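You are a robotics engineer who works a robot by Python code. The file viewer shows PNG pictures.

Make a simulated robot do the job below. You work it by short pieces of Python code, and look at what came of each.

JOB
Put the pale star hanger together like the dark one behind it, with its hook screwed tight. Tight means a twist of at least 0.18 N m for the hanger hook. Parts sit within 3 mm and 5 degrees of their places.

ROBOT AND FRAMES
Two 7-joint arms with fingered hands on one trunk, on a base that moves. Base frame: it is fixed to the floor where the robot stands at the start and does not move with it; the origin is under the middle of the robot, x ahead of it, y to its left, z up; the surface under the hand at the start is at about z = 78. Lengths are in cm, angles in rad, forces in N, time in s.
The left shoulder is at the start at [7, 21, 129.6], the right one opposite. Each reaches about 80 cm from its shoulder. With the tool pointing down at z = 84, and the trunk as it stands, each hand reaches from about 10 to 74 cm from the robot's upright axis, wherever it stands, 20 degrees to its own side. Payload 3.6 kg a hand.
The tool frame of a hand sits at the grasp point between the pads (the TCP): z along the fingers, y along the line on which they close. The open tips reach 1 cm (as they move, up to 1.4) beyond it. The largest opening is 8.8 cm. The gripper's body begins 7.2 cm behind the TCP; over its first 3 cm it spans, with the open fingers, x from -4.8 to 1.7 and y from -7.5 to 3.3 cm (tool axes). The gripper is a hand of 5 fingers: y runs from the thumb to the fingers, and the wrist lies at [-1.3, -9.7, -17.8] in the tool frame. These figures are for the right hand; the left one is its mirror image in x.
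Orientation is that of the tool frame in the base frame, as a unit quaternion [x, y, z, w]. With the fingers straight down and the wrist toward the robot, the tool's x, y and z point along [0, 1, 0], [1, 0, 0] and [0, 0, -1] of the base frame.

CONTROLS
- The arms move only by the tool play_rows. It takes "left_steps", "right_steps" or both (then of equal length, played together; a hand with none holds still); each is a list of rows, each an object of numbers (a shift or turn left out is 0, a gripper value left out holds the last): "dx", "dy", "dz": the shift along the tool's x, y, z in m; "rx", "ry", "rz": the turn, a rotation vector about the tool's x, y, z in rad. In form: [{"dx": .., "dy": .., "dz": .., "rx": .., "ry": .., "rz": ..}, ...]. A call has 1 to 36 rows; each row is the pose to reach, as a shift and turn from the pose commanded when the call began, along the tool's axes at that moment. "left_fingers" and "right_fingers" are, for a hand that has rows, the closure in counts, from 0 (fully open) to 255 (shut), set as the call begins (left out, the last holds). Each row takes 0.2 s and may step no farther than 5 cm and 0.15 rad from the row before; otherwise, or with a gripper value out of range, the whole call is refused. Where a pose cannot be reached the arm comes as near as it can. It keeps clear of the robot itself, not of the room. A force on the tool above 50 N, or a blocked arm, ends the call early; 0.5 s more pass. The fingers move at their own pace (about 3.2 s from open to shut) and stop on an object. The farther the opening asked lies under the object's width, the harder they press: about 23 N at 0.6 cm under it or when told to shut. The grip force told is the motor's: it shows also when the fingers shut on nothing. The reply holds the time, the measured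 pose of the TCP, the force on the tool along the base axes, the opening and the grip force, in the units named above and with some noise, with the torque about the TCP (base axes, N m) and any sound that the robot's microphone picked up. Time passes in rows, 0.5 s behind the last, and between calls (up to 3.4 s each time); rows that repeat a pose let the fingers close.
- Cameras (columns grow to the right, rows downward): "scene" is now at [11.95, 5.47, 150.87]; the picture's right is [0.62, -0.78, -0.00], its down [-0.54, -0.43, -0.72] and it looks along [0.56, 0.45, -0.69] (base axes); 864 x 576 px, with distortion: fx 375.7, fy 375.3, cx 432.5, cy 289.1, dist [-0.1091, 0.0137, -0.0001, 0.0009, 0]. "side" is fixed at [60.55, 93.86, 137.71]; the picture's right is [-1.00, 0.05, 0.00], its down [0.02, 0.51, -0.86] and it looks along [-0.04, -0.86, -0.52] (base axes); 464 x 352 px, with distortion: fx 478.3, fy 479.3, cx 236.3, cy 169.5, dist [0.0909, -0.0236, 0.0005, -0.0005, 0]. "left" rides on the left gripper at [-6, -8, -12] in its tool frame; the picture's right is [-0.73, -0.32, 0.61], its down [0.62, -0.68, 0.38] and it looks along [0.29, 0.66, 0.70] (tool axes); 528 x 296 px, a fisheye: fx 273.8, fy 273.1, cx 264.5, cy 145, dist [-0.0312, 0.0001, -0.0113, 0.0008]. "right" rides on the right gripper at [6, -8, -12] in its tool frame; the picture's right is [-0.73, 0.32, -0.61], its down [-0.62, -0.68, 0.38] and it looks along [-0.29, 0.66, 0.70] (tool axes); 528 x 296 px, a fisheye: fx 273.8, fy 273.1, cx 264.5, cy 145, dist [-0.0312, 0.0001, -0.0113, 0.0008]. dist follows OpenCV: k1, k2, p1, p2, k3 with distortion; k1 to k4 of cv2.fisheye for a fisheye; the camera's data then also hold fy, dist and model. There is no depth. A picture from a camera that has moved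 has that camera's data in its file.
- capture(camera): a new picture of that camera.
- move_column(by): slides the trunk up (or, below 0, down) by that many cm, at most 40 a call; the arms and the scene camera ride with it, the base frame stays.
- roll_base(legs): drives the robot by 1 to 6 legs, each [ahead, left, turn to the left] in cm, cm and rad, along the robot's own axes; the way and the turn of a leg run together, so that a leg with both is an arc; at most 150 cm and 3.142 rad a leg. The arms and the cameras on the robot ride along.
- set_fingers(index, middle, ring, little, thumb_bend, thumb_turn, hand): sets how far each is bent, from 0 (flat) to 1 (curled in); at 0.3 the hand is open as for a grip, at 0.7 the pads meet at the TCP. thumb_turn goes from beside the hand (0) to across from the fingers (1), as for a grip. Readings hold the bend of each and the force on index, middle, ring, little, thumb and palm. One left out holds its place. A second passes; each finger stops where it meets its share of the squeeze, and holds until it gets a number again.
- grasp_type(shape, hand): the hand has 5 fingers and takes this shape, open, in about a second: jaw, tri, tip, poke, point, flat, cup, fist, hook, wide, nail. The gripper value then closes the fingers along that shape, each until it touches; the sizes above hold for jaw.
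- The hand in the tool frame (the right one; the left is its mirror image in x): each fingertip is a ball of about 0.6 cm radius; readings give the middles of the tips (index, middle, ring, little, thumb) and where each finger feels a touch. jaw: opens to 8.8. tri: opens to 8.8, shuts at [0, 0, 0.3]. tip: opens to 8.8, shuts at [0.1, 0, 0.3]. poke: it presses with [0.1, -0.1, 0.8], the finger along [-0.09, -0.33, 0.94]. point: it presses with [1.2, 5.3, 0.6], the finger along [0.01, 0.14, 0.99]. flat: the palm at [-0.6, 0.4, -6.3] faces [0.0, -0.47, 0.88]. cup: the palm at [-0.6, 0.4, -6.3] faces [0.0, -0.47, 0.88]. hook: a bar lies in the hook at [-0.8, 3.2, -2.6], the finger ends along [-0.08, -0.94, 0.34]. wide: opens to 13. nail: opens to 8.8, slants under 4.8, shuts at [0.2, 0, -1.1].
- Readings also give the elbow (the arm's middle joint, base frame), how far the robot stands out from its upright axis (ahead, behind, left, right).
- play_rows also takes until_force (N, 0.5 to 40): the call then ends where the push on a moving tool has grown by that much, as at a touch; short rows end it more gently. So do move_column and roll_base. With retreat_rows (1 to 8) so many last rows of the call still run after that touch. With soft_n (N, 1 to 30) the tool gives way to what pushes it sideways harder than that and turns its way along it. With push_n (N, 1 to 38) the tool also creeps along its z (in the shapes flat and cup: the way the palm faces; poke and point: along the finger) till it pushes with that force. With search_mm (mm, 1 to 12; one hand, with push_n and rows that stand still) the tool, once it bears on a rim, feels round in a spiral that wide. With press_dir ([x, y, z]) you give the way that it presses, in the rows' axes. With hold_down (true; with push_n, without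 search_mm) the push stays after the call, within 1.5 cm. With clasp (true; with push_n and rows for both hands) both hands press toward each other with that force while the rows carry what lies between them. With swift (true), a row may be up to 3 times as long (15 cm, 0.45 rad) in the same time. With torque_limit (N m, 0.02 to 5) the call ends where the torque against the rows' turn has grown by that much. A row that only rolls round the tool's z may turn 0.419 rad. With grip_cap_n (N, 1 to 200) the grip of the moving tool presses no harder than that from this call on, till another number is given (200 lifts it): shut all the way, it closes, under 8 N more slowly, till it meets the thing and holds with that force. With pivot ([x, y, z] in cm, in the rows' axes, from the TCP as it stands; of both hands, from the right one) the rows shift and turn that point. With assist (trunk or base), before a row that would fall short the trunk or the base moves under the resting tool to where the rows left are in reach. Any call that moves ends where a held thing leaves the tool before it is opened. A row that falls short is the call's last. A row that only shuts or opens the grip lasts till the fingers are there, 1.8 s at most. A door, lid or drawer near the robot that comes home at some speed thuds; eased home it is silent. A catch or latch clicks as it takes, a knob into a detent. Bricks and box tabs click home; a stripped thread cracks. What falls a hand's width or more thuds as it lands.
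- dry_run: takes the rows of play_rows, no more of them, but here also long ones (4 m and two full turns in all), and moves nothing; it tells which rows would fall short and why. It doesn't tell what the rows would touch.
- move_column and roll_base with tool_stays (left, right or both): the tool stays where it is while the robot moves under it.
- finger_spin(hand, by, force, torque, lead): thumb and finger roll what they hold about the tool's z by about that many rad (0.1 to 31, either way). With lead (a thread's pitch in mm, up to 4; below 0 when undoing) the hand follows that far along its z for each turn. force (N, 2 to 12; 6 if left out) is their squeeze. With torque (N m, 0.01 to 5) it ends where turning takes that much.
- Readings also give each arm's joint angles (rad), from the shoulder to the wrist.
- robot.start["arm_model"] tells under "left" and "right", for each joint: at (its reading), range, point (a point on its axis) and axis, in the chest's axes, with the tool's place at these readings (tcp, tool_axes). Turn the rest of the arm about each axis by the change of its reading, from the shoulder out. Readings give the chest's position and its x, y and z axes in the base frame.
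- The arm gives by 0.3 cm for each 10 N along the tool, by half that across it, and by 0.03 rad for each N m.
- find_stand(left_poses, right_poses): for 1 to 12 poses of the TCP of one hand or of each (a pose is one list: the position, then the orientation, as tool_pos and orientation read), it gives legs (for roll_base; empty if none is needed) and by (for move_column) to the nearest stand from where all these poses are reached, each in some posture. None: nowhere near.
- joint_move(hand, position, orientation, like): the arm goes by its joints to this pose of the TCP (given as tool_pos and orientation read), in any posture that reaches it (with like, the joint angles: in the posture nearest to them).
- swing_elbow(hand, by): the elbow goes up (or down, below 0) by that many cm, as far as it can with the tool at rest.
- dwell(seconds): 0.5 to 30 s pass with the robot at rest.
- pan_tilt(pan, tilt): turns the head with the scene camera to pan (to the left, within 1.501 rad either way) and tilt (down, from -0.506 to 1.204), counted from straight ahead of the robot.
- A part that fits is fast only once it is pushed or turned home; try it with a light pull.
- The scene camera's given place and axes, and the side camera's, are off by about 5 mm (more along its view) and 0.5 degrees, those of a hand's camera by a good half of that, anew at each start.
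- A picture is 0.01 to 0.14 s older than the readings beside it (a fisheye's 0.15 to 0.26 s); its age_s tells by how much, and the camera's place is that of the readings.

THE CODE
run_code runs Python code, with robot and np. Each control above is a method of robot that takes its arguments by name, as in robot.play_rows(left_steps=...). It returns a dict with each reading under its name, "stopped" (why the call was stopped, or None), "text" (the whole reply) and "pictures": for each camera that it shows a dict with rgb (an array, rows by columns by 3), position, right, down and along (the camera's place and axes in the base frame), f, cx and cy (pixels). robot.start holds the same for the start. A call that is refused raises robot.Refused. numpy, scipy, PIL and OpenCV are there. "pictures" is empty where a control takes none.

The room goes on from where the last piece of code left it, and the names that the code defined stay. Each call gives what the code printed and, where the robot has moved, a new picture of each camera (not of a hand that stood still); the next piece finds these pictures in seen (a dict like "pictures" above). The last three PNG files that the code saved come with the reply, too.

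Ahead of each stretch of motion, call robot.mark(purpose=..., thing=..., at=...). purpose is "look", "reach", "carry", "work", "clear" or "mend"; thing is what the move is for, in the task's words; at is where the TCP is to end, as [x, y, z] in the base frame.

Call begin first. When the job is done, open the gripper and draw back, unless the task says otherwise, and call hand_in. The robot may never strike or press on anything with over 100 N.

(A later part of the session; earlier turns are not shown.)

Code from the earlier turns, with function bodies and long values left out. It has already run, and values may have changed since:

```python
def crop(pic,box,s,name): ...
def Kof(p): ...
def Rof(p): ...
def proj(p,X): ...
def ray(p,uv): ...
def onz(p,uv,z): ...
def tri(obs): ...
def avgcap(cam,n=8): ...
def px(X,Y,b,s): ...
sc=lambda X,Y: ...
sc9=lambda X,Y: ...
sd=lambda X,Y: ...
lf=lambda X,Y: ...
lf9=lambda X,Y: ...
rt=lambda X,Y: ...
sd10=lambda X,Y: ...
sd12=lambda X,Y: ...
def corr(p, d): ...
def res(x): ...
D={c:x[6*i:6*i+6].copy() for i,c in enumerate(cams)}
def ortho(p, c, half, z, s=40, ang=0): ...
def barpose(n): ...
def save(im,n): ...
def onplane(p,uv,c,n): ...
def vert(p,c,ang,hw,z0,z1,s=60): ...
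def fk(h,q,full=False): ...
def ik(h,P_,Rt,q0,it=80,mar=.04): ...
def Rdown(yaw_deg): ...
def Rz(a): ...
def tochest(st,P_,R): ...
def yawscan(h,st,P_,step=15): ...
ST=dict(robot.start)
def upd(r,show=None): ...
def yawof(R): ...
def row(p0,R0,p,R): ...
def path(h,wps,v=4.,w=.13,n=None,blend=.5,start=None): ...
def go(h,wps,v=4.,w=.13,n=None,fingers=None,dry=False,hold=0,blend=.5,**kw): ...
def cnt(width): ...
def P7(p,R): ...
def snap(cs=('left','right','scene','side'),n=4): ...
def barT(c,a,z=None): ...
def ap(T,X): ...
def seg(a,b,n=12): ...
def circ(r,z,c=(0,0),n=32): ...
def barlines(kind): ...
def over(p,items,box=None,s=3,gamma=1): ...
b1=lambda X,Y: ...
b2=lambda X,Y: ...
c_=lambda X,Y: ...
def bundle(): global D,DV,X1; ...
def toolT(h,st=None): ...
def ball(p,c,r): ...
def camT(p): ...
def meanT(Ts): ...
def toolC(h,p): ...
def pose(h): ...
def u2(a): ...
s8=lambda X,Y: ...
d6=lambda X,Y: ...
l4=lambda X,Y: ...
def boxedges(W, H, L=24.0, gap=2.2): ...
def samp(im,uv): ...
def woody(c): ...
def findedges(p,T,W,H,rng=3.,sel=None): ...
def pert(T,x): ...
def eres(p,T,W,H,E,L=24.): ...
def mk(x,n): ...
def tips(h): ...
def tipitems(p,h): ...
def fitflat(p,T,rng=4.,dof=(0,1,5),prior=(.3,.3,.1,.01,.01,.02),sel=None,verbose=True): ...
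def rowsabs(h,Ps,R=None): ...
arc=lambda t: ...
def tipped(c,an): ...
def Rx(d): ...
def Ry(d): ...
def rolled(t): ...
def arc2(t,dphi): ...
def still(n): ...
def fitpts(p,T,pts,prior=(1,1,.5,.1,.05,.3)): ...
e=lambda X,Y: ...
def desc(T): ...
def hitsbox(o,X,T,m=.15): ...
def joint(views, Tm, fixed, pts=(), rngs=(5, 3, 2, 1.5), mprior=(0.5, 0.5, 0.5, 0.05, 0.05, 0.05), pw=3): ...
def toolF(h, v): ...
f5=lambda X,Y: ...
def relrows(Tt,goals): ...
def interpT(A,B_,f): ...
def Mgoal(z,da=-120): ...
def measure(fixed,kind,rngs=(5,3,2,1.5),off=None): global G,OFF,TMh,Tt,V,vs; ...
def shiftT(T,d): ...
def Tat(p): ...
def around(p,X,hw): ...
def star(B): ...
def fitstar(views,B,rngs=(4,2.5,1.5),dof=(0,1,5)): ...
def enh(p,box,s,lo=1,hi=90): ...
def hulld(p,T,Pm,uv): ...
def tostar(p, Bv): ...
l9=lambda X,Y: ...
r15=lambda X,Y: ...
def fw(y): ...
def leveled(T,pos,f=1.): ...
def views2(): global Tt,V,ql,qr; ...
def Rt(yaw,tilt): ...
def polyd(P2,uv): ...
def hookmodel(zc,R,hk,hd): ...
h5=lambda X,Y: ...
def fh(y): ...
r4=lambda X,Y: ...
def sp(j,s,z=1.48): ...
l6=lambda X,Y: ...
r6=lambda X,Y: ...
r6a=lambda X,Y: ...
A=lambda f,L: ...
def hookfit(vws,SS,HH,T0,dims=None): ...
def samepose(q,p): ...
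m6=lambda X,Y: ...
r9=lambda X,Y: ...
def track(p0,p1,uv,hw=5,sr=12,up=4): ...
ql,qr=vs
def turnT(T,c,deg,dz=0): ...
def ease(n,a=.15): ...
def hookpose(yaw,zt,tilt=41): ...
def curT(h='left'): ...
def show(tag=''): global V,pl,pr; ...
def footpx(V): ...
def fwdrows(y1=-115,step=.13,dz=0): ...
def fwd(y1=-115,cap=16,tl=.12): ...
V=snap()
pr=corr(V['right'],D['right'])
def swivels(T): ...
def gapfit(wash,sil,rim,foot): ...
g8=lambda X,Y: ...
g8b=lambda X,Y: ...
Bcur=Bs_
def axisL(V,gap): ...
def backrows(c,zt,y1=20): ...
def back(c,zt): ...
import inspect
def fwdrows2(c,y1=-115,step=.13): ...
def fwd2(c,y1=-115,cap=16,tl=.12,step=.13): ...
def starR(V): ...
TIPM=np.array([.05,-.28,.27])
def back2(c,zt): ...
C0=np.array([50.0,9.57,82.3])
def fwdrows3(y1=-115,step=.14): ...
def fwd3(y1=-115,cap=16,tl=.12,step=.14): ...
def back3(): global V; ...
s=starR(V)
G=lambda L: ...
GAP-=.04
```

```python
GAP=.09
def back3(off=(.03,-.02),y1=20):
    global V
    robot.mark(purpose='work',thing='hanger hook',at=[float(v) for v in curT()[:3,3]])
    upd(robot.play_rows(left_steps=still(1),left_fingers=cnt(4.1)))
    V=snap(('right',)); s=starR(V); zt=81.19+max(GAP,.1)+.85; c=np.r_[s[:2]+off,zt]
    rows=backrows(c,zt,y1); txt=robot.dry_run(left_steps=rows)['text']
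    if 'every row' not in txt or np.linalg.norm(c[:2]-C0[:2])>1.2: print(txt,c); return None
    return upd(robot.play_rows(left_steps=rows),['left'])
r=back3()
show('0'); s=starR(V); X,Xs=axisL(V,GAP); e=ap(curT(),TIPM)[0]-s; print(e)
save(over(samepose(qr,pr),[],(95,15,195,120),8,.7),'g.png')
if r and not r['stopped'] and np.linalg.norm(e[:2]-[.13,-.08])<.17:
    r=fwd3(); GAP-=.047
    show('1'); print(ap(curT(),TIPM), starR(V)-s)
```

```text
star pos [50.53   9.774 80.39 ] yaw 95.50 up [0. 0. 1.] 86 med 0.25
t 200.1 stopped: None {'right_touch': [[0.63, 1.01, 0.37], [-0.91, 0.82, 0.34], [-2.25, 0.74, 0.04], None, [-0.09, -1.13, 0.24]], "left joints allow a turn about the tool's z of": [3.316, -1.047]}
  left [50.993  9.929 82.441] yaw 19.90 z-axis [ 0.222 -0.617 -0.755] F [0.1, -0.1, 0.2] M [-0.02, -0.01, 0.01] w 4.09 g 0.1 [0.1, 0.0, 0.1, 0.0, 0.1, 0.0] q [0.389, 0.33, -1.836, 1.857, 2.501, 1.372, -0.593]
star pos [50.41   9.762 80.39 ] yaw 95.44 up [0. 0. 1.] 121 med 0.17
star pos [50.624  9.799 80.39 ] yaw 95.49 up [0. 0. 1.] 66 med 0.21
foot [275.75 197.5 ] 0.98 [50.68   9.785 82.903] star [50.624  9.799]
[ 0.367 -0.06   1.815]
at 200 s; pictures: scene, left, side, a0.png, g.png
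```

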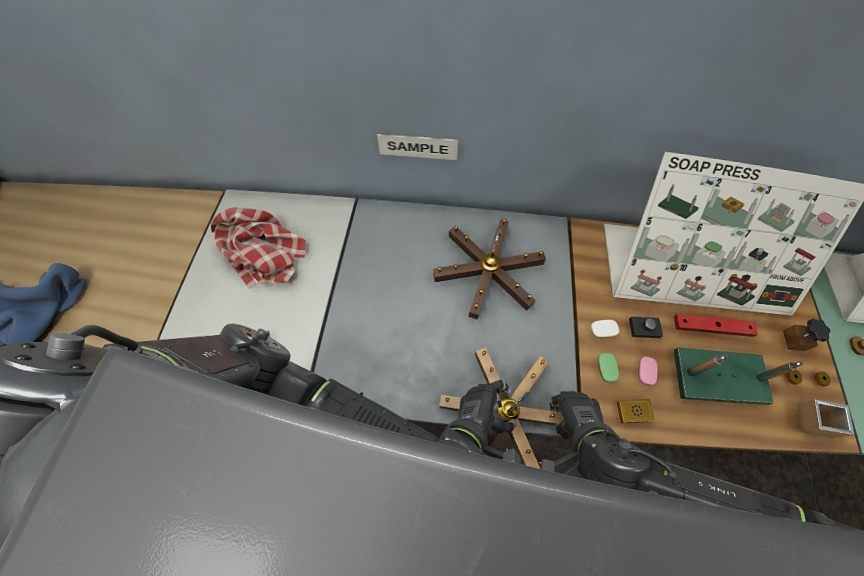

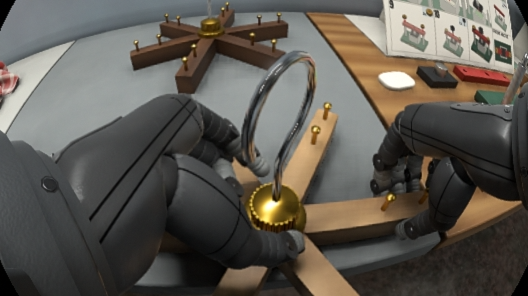

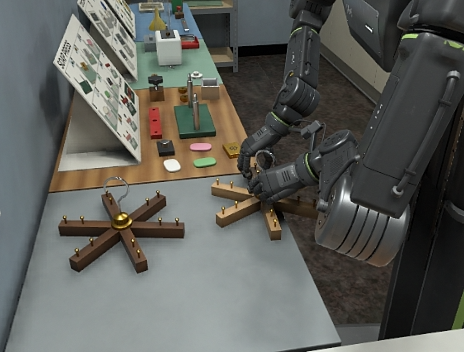

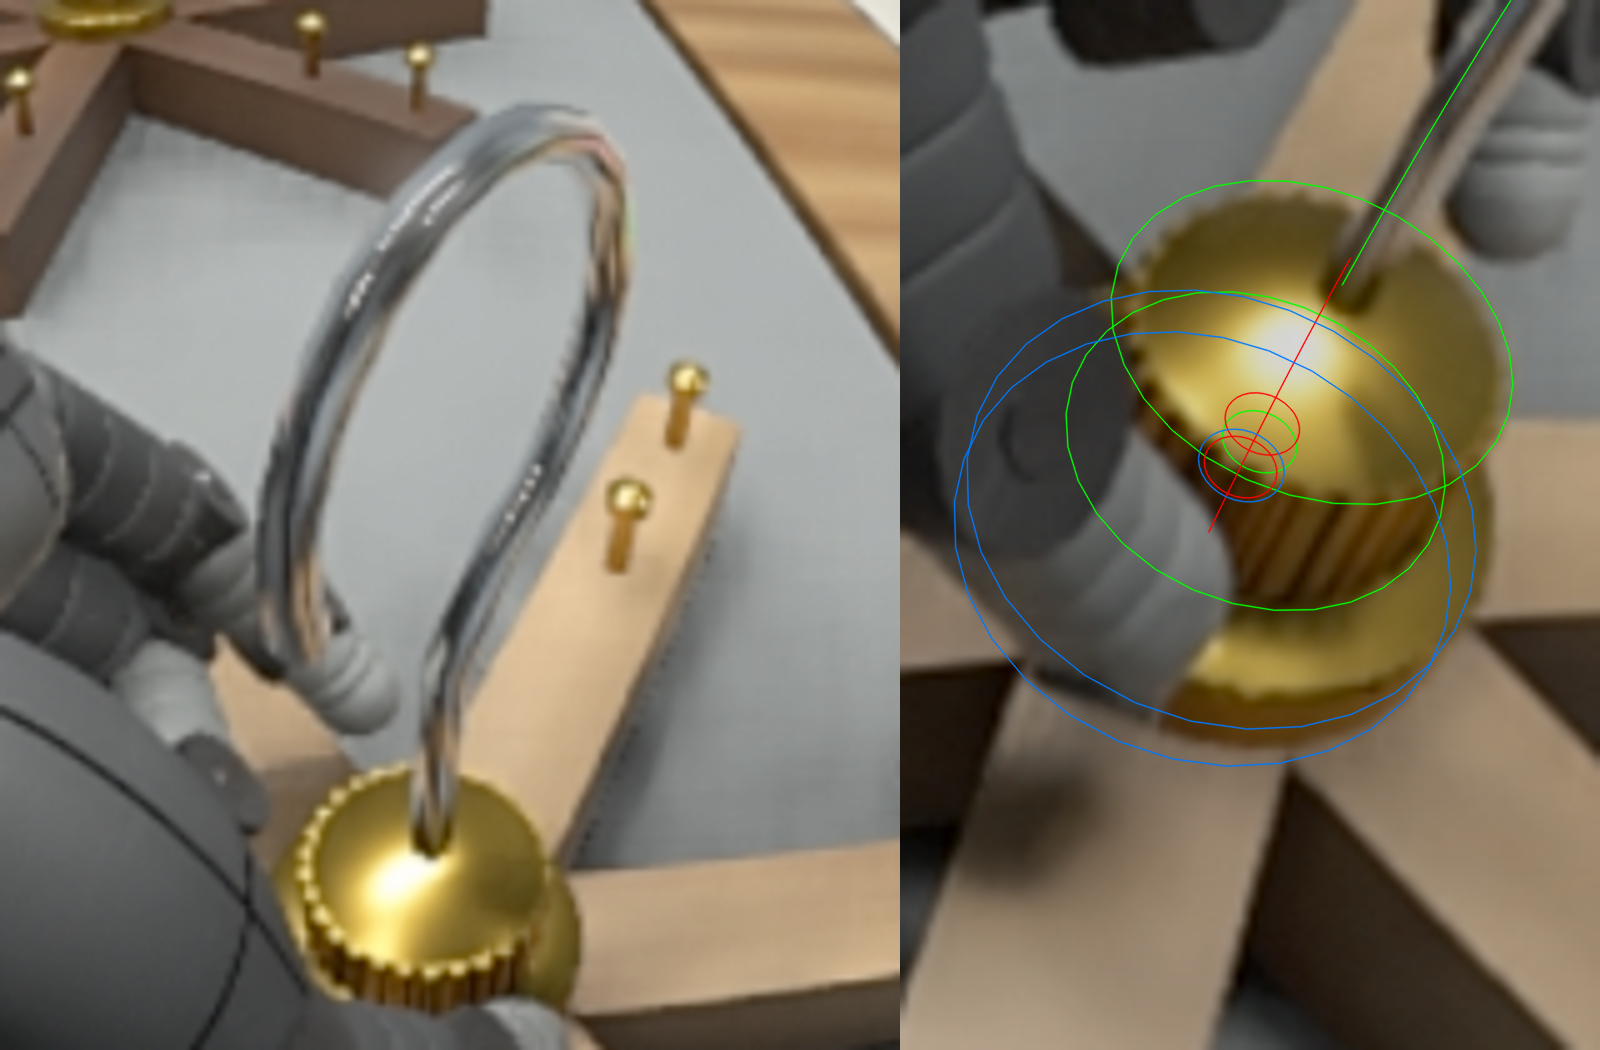

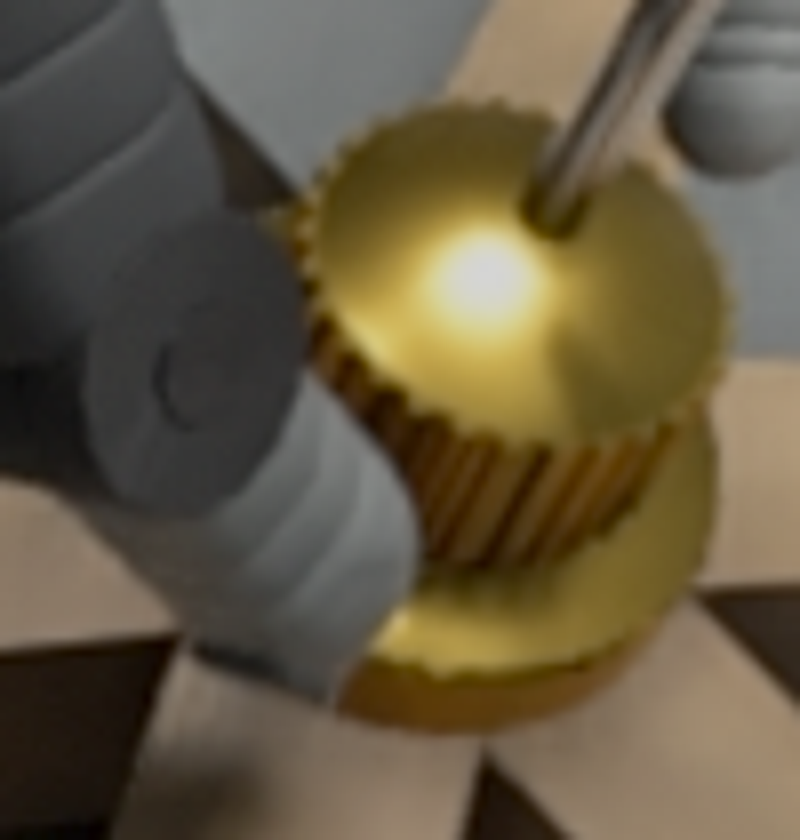

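```python
def fwd4(cor,y1=-115,cap=18,tl=.12,step=.13):
    T0,rows=fwdrows3(y1,step); txt=robot.dry_run(left_steps=rows)['text']
    if 'every row' not in txt: print(txt); return None
    robot.mark(purpose='work',thing='hanger hook',at=[float(v) for v in T0[:3,3]])
    upd(robot.play_rows(left_steps=relrows(T0,[shiftT(T0,cor)]*6),left_fingers=255,grip_cap_n=cap),['left']); print(ST['left_fingertips'][0],ST['left_fingertips'][4])
    r=upd(robot.play_rows(left_steps=rows,torque_limit=tl),['left','right']); print(ST['left_fingertips'][0],ST['left_fingertips'][4]); return r
r=fwd4(np.array([-.22,-.02,0])); GAP-=.047
show('1'); print(ap(curT(),TIPM), starR(V)-s)
```

```text
t 202.0 stopped: None {'left_mean force': [-0.1, -0.15, 0.08], 'left_touch': [[-0.02, 1.23, 0.34], None, None, None, [-0.07, -1.49, 0.26]], 'right_mean force': [0.51, 0.37, -0.05], 'right_touch': [[0.62, 0.98, 0.39], [-0.9, 0.79, 0.29], [-2.27, 0.67, 0.02], None, [-0.16, -1.23, 0.18]], "left joints allow a turn about the tool's z of": [3.316, -1.047]}
  left [50.76   9.772 82.395] yaw 19.75 z-axis [ 0.22  -0.62  -0.754] F [-0.2, -1.3, 0.0] M [-0.01, 0.02, 0.01] w 1.93 g 17.7 [17.2, 0.0, 0.0, 0.0, 18.0, 0.0] q [0.356, 0.337, -1.808, 1.857, 2.478, 1.358, -0.614]
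[-0.02, 1.49, 0.23] [0.02, -1.82, 0.19]
t 208.1 stopped: None {'left_touch': [[0.04, 1.22, 0.29], None, None, None, [0.0, -1.49, 0.23]], 'right_touch': [[0.4, 0.94, 0.29], [-0.92, 0.82, 0.35], [-2.31, 0.66, -0.02], None, [-0.13, -1.06, 0.25]], "left joints allow a turn about the tool's z of": [0.349, -2.094]}
  left [50.447  9.449 82.18 ] yaw -114.88 z-axis [-0.595  0.276 -0.755] F [1.0, 0.4, 2.0] M [-0.02, 0.03, 0.05] w 1.92 g 18.3 [17.4, 0.0, 0.0, 0.0, 17.5, 0.0] q [0.99, -0.049, -1.979, 1.03, 2.253, -1.121, -1.012]
  right [51.446  0.692 79.536] yaw 12.74 z-axis [-0.002  0.001 -1.   ] F [-0.7, 0.1, 0.1] M [0.02, -0.02, 0.0] w 1.19 g 18.1 [9.5, 4.8, 2.4, 0.1, 16.9, 0.0] q [0.178, 1.028, -1.435, 2.152, -0.389, -0.993, 1.496]
[-0.02, 1.49, 0.23] [0.02, -1.82, 0.19]
star pos [50.289  9.693 80.39 ] yaw 96.13 up [0. 0. 1.] 90 med 0.40
[[50.438  9.761 81.944]] [-0.121 -0.069  0.   ]
at 208 s; pictures: scene, left, side, a1.png
```

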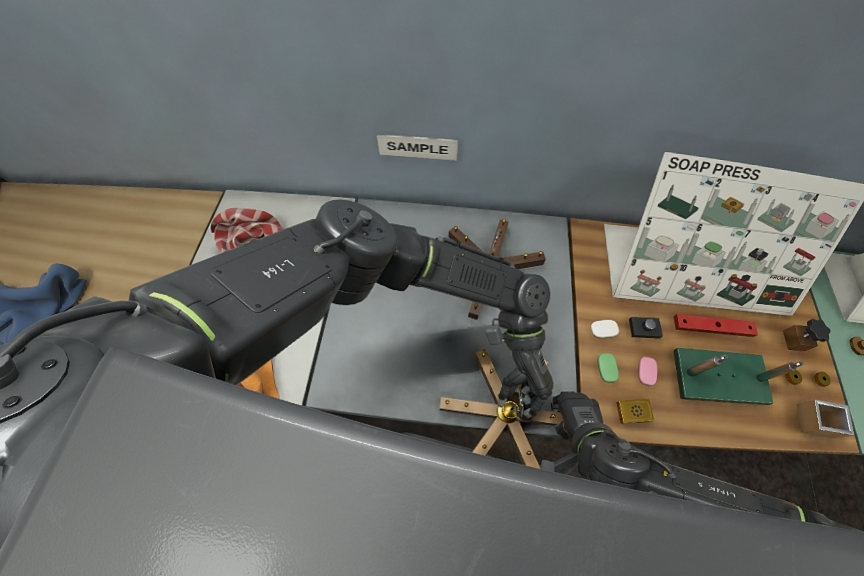

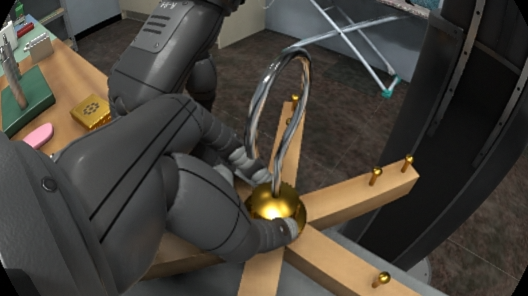

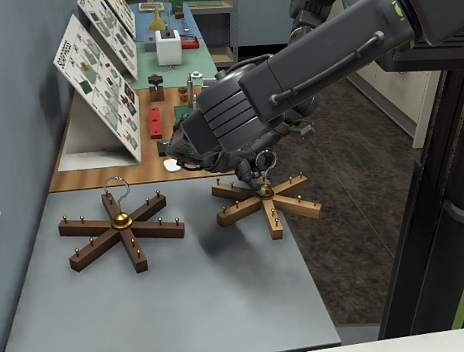

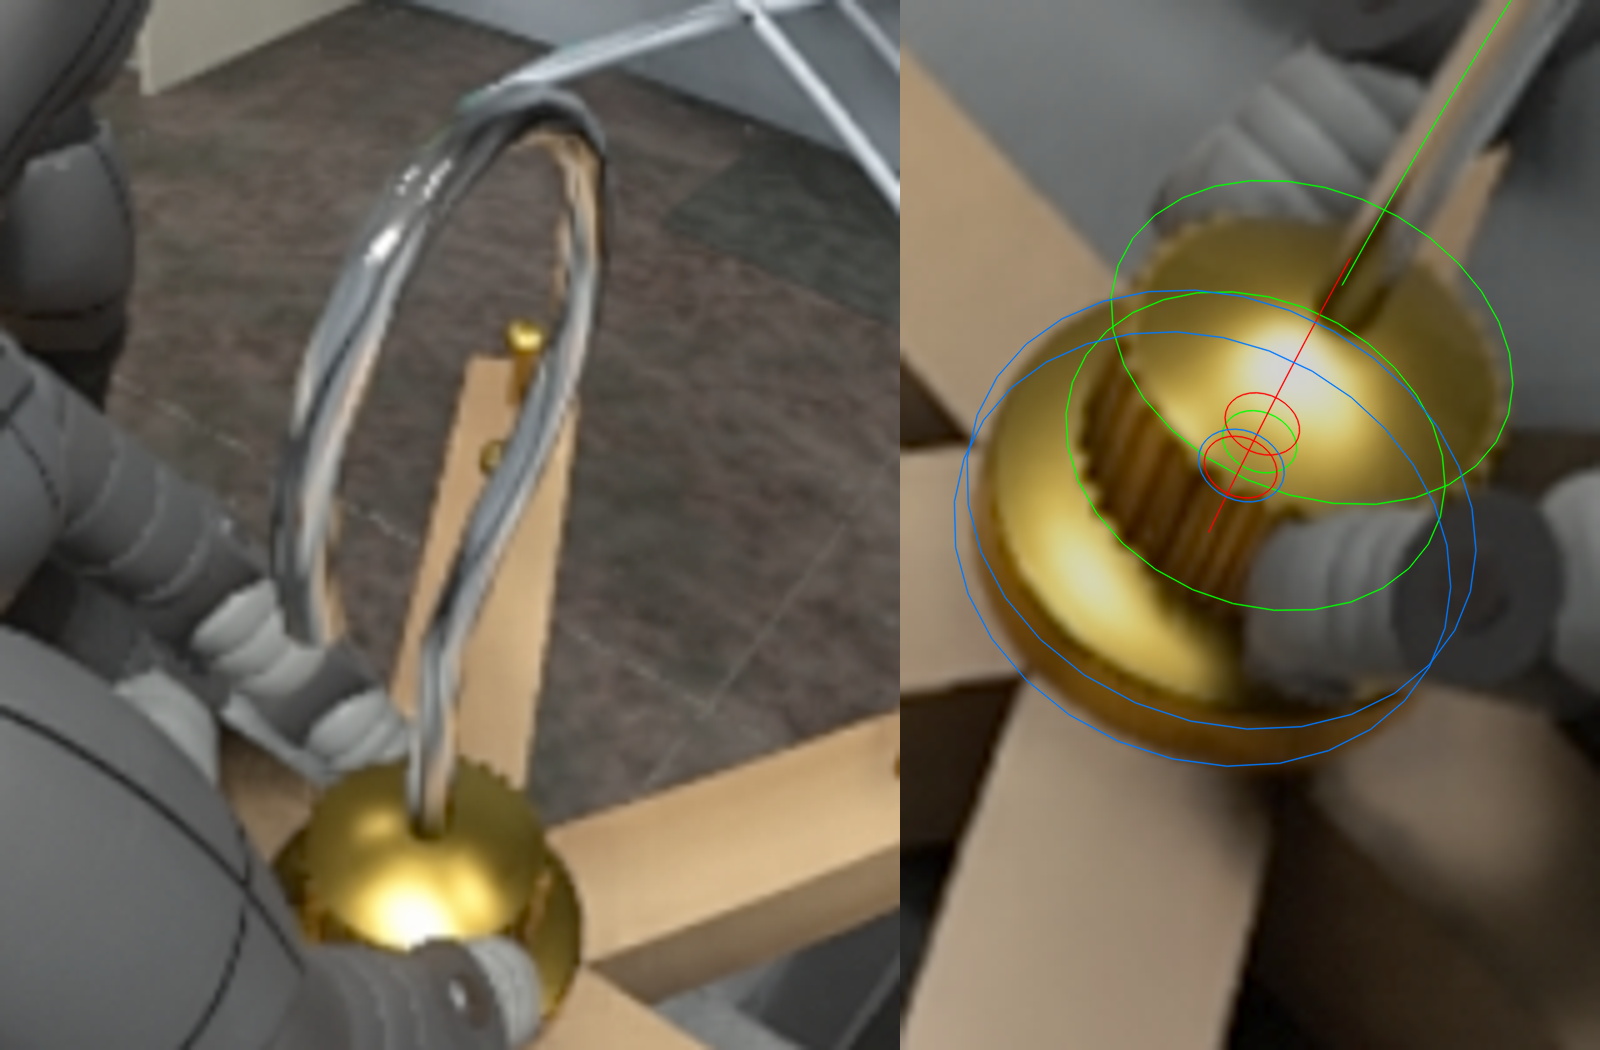

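```python
def cycle(cap=20,tl=.12):
    global GAP,s,r
    r=back3((0,-.02))
    show('0'); s=starR(V); X,Xs=axisL(V,GAP); P=ap(curT(),TIPM)[0]; e=P-s; print('e',e)
    save(over(samepose(qr,pr),[],(95,15,195,120),8,.7),'g.png')
    cor=np.r_[np.array([.15,-.08])-e[:2],82.17-P[2]]; print('cor',cor)
    if r and not r['stopped'] and np.linalg.norm(cor)<.4:
        r=fwd4(cor,cap=cap,tl=tl); GAP=max(0,GAP-.047)
        show('1'); print(ap(curT(),TIPM), starR(V)-s)
DR=np.array([0,0,0.])
cycle()
```

```text
star pos [50.16   9.601 80.39 ] yaw 95.72 up [0. 0. 1.] 73 med 0.17
t 214.1 stopped: None {'right_touch': [[0.66, 1.0, 0.44], [-0.9, 0.81, 0.27], [-2.26, 0.71, -0.01], None, [0.06, -1.07, 0.23]], "left joints allow a turn about the tool's z of": [3.316, -1.047]}
  left [50.412  9.707 82.535] yaw 19.90 z-axis [ 0.224 -0.615 -0.756] F [-0.6, -0.1, -0.1] M [0.01, 0.02, 0.0] w 4.1 g 0.0 [0.1, 0.0, 0.0, 0.0, 0.0, 0.0] q [0.361, 0.326, -1.819, 1.859, 2.482, 1.377, -0.616]
star pos [50.222  9.777 80.39 ] yaw 96.13 up [0. 0. 1.] 110 med 0.23
star pos [50.118  9.809 80.39 ] yaw 97.18 up [0. 0. 1.] 49 med 0.29
foot [271.75 196.5 ] 0.98 [50.252  9.774 82.856] star [50.118  9.809]
e [-0.026 -0.295  1.908]
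cor [ 0.176  0.215 -0.128]
t 215.9 stopped: None {'left_mean force': [-0.24, -1.42, 1.07], 'left_touch': [[-0.52, 0.7, 0.5], None, None, None, [0.22, -0.63, -0.04]], 'right_mean force': [0.65, 0.93, -0.18], 'right_touch': [[0.68, 1.08, 0.35], [-0.79, 0.78, 0.31], [-2.21, 0.65, -0.01], None, [0.15, -1.02, 0.14]], "left joints allow a turn about the tool's z of": [3.316, -1.047]}
  left [50.646  9.373 82.881] yaw 19.74 z-axis [ 0.225 -0.622 -0.75 ] F [0.2, -12.5, 14.0] M [-0.08, -0.17, -0.06] w 1.96 g 20.2 [21.2, 0.0, 0.0, 0.0, 8.6, 0.0] q [0.337, 0.332, -1.785, 1.864, 2.466, 1.356, -0.639]
[-0.75, 0.41, 0.08] [0.12, -1.12, 0.03]
t 221.7 stopped: stopped in row 19 (left hand): the torque grew by the amount asked; the commanded pose is now the measured one {'left_touch': [None, None, None, None, [-0.4, -0.73, -1.68]], 'right_touch': [[0.53, 1.06, 0.31], [-0.78, 0.79, 0.26], [-2.22, 0.69, 0.02], None, [-0.2, -1.12, 0.23]], "left joints allow a turn about the tool's z of": [0.524, -0.698], 'stopped in row 19 (left hand)': 'the torque grew by the amount asked; the commanded pose is now the measured one'}
  left [50.316  9.634 83.13 ] yaw -101.51 z-axis [-0.649  0.121 -0.751] F [-2.6, 1.8, 4.6] M [-0.06, 0.05, 0.02] w 0.01 g 20.0 [0.0, 0.0, 0.0, 0.0, 4.3, 0.1] q [1.019, 0.096, -1.986, 1.241, 2.297, -0.887, -0.88]
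  right [51.582  0.617 79.621] yaw 12.21 z-axis [ 0.    -0.001 -1.   ] F [1.9, -0.8, 0.0] M [-0.04, -0.03, -0.19] w 1.3 g 17.9 [12.6, 4.1, 2.7, 0.1, 18.2, 0.0] q [0.18, 1.025, -1.429, 2.152, -0.387, -1.002, 1.499]
[-0.14, -0.19, 0.17] [-0.7, -0.64, 0.29]
star pos [49.43   9.562 80.39 ] yaw 98.58 up [0. 0. 1.] 26 med 0.51
[[50.233  9.933 82.89 ]] [-0.792 -0.215  0.   ]
at 222 s; pictures: scene, left, side, a0.png, g.png, a1.png
```

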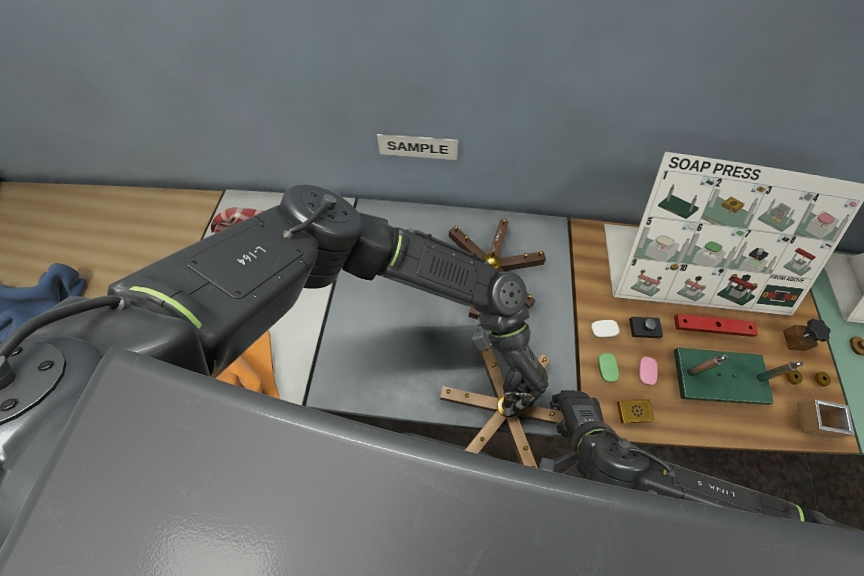

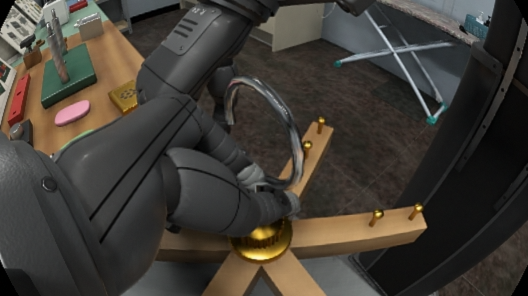

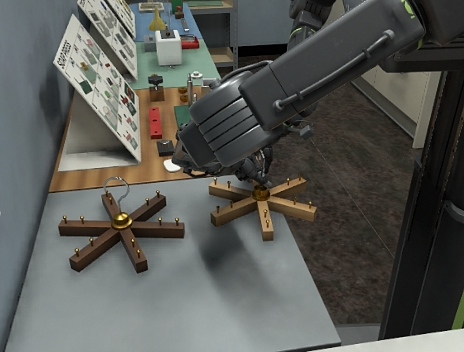

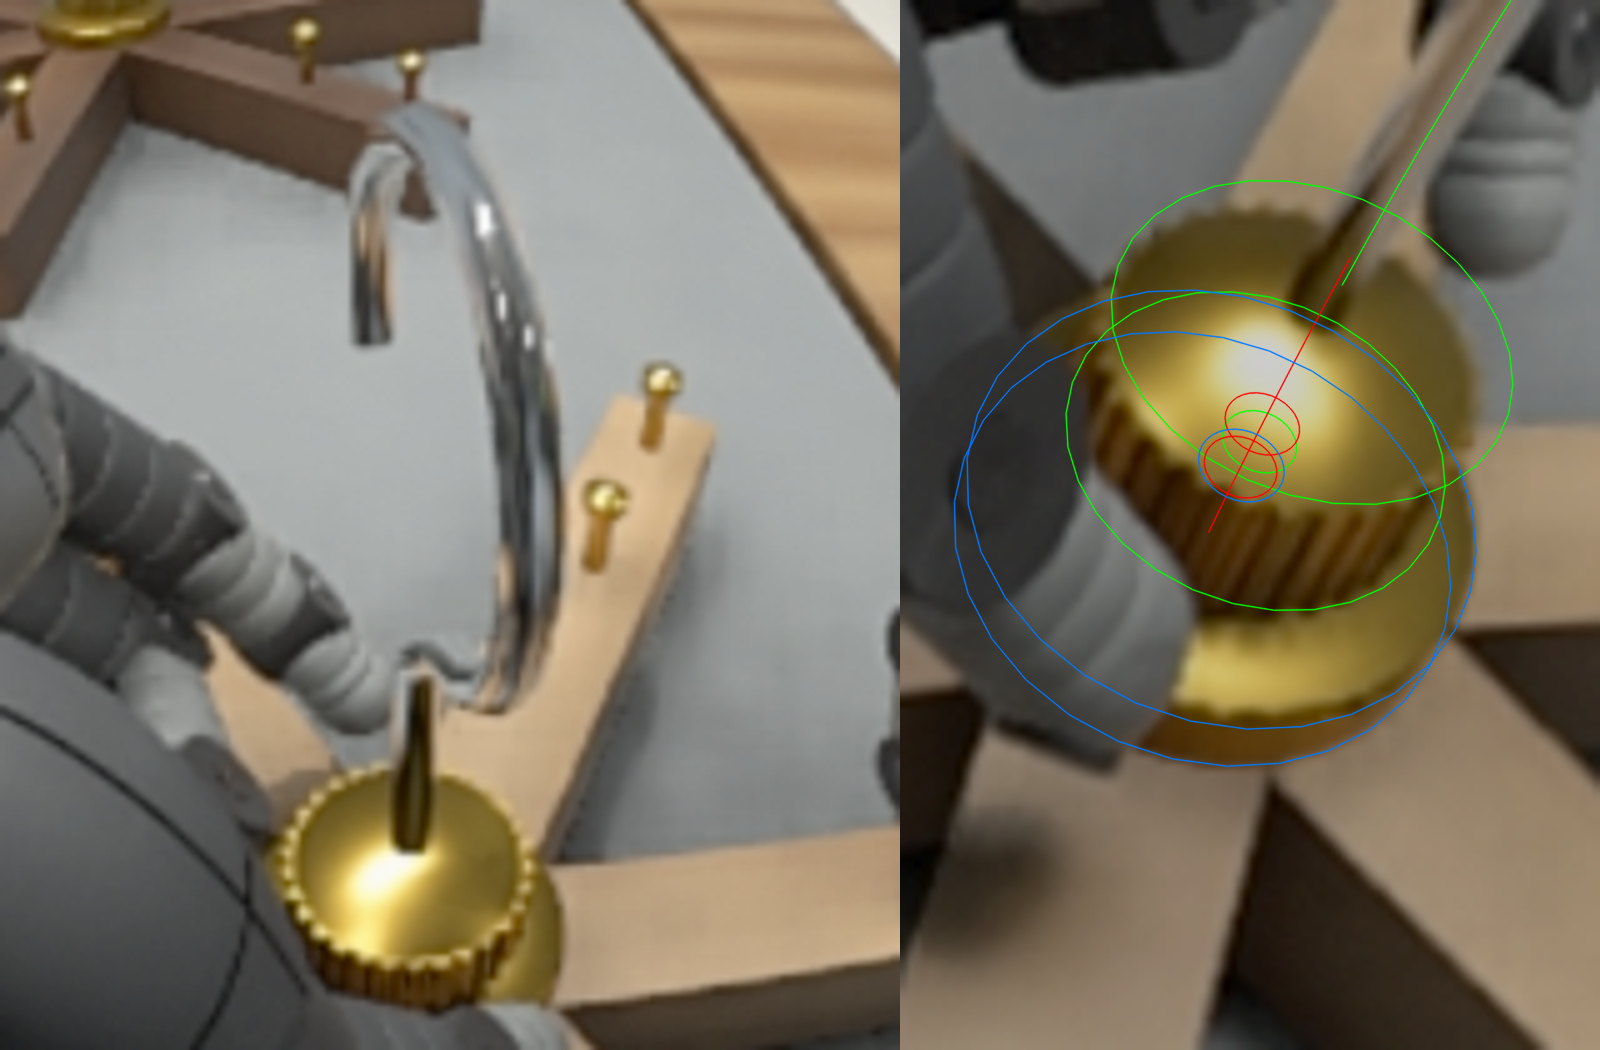

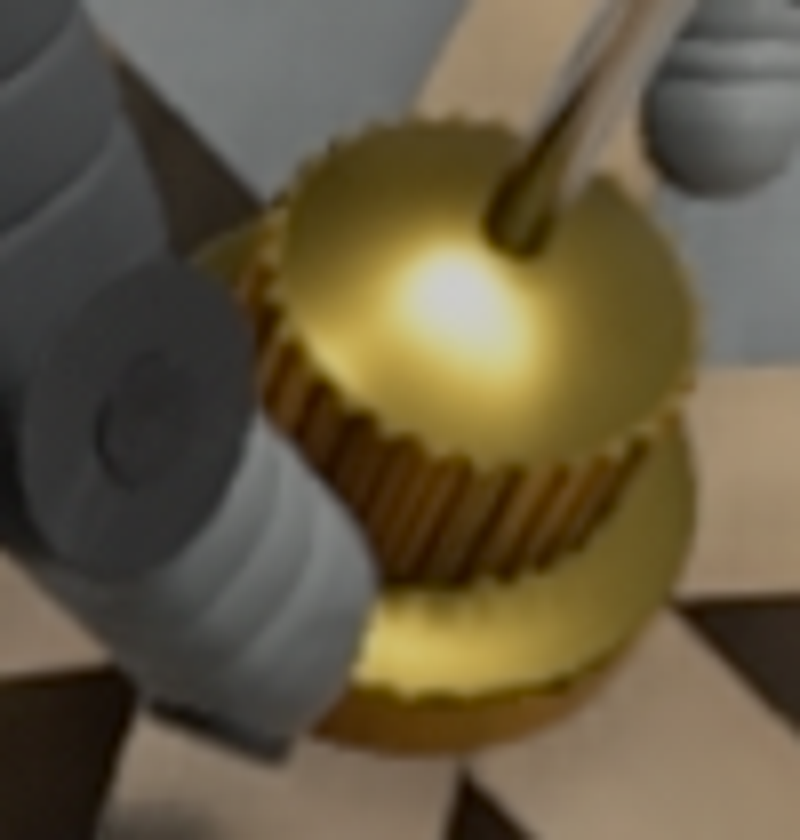

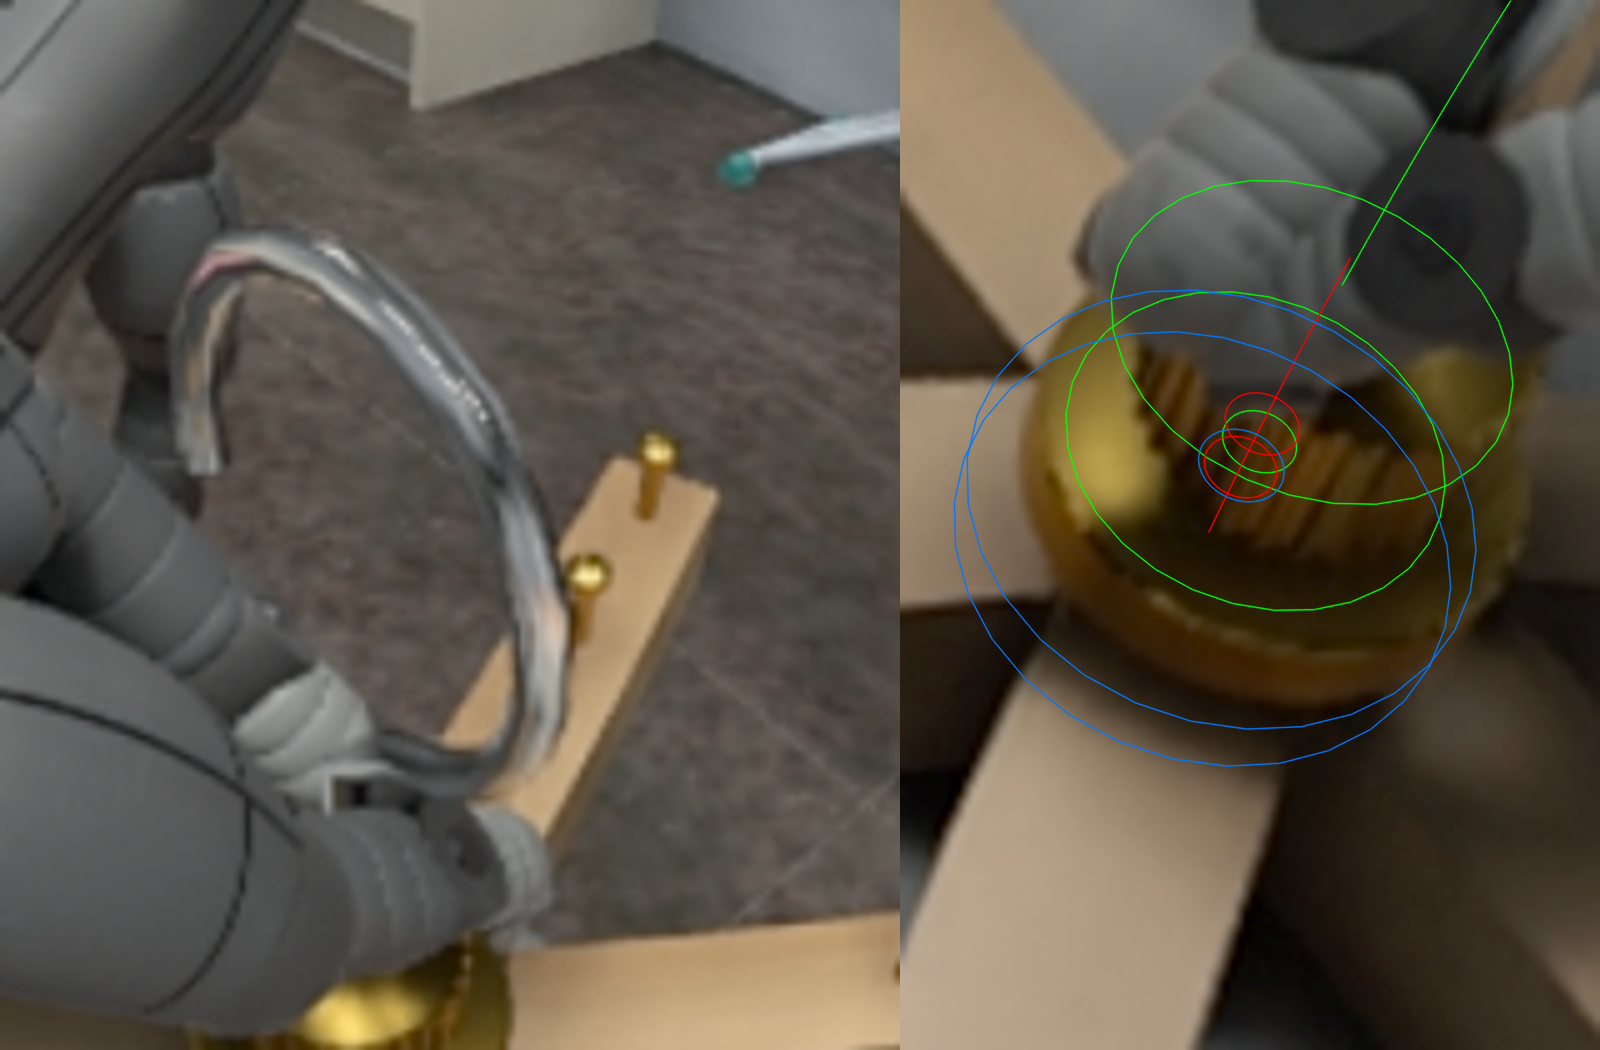

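```python
robot.mark(purpose='mend',thing='hanger hook',at=[float(v) for v in curT()[:3,3]])
upd(robot.play_rows(left_steps=still(1),left_fingers=cnt(4.3)),['left','right'])
show('0')
def Bguess(x,y,yaw):
    B=np.eye(4); B[:3,:3]=Rz(np.radians(yaw)); B[:3,3]=[x,y,80.39]; return B
print(Bcur)
Bn=fitstar([corr(V['scene'],D['scene']),corr(V['side'],D['side'])],Bguess(51.0,9.7,92),rngs=(6,4,2.5,1.5),dof=(0,1,5))
Bn2=fitstar([corr(V['scene'],D['scene']),corr(V['side'],D['side'])],Bn,rngs=(2.5,1.5),dof=(0,1,2,3,4,5))
Bcur=Bn; starR(V); axisL(V,GAP)
```

```text
t 223.9 stopped: None {'left_mean force': [-0.27, 0.73, 0.49], 'right_mean force': [1.01, -0.7, 0.11], 'right_touch': [[0.58, 1.0, 0.34], [-0.81, 0.77, 0.31], [-2.25, 0.55, 0.01], None, [-0.08, -1.11, 0.14]], "left joints allow a turn about the tool's z of": [0.524, -0.698]}
  left [50.291  9.427 83.171] yaw -101.48 z-axis [-0.648  0.122 -0.751] F [-0.5, 0.5, 0.6] M [0.01, -0.02, -0.01] w 4.41 g 0.1 [0.1, 0.0, 0.0, 0.0, 0.1, 0.0] q [1.023, 0.098, -1.988, 1.248, 2.293, -0.881, -0.873]
  right [51.675  0.755 79.487] yaw 12.33 z-axis [-0.    -0.001 -1.   ] F [1.1, 0.0, 0.3] M [0.0, 0.01, -0.12] w 1.3 g 17.8 [11.8, 3.6, 2.8, 0.0, 17.4, 0.0] q [0.178, 1.025, -1.431, 2.152, -0.389, -1.002, 1.499]
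[[-0.143 -0.99   0.    49.837]
 [ 0.99  -0.143  0.     9.607]
 [ 0.     0.     1.    80.39 ]
 [ 0.     0.     0.     1.   ]]
star pos [51.052  9.839 80.39 ] yaw 92.01 up [0. 0. 1.] 422 med 0.27
star pos [51.055  9.869 80.451] yaw 91.90 up [0.113 0.011 0.994] 411 med 0.22
star pos [50.865  9.949 80.39 ] yaw 92.34 up [0. 0. 1.] 98 med 0.32
star pos [51.279  9.919 80.39 ] yaw 92.42 up [0. 0. 1.] 121 med 0.24
foot [284.5 186. ] 0.64 [49.11   8.88  82.813] star [51.279  9.919]
at 224 s; pictures: scene, left, side, a0.png
```

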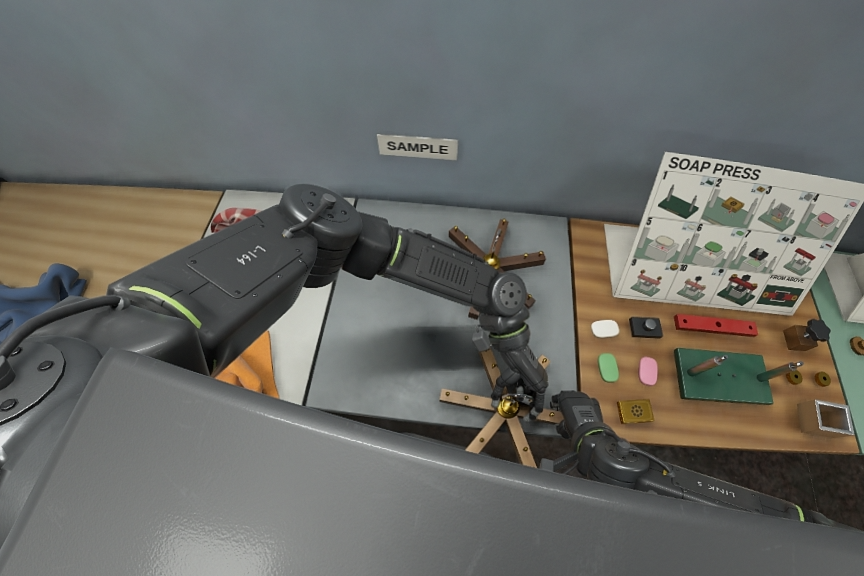

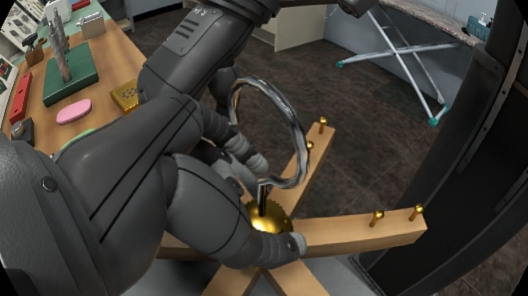

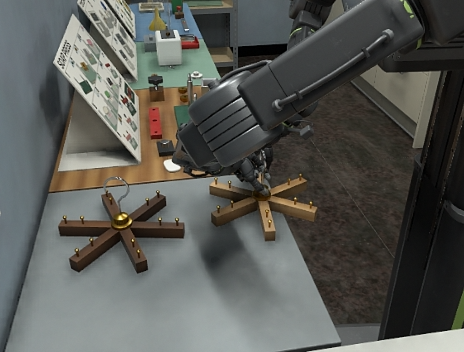

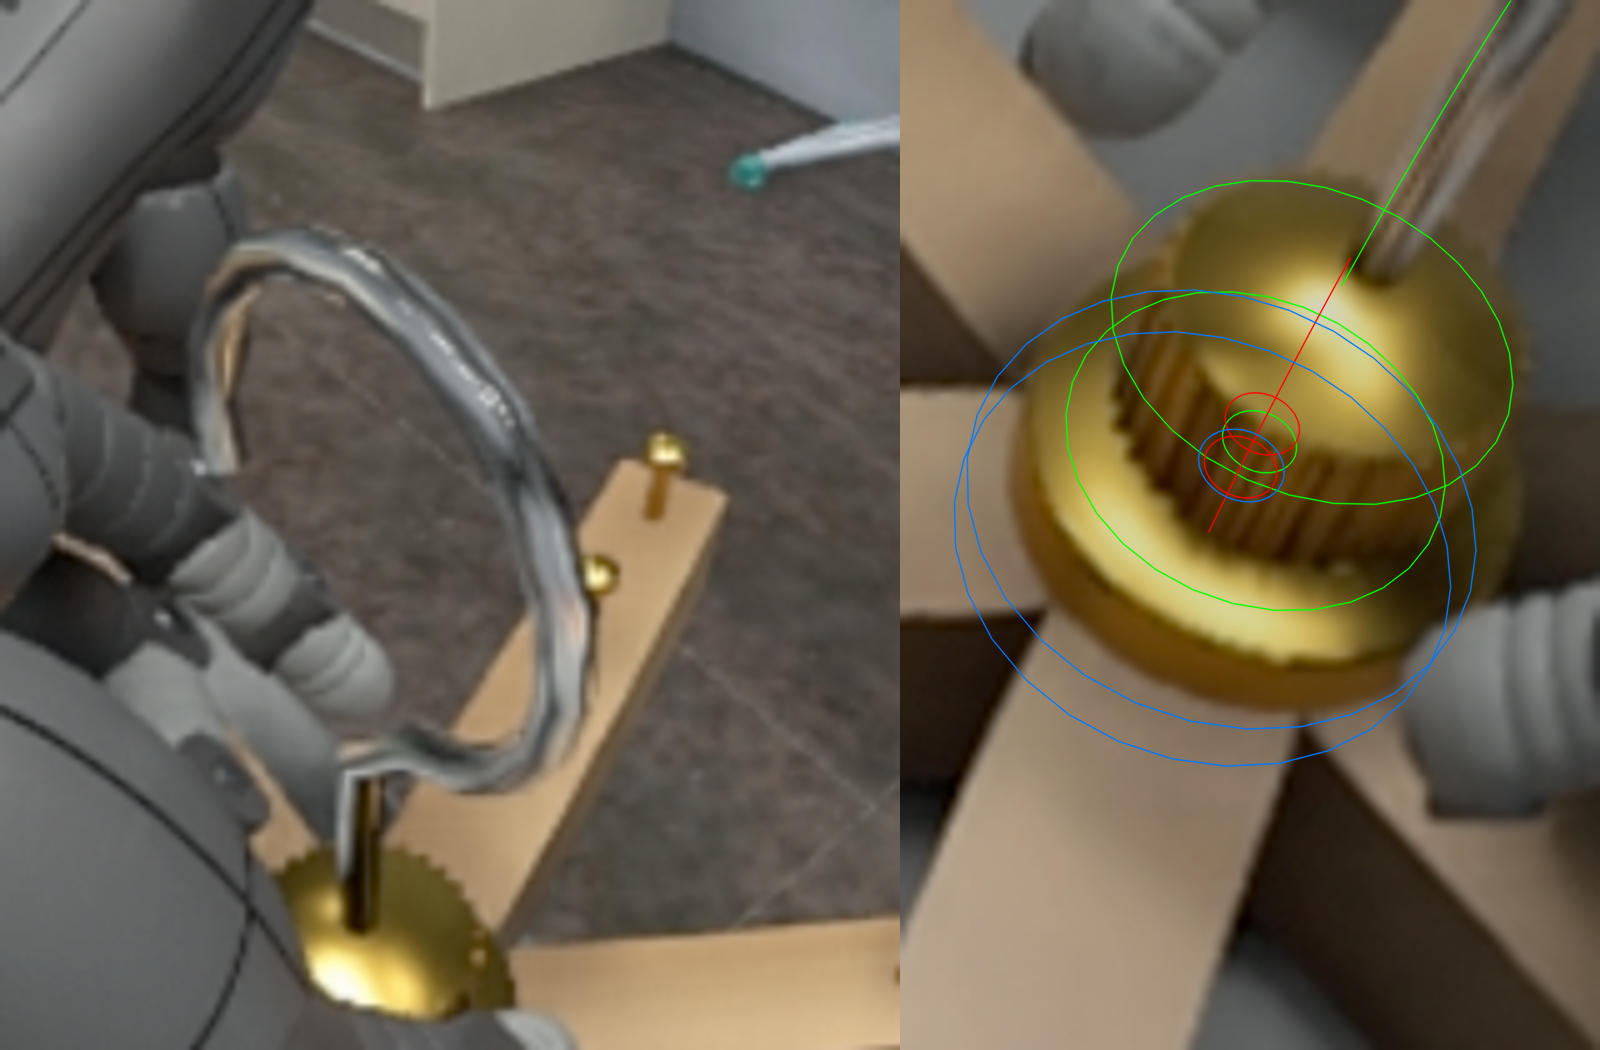

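```python
allv=[corr(V['scene'],D['scene']),corr(V['side'],D['side'])]
save(over(samepose(qr,pr),[],(95,15,195,120),8,.7),'g.png')
save(np.hstack([over(allv[0],[],(420,330,600,480),5,.8),over(allv[1],[],(195,140,330,252.5),6.6667,.8)[:750]]) if 0 else over(allv[1],[],(195,140,330,250),8,.8),'b.png')
```

```text
at 224 s; pictures: g.png, b.png
```

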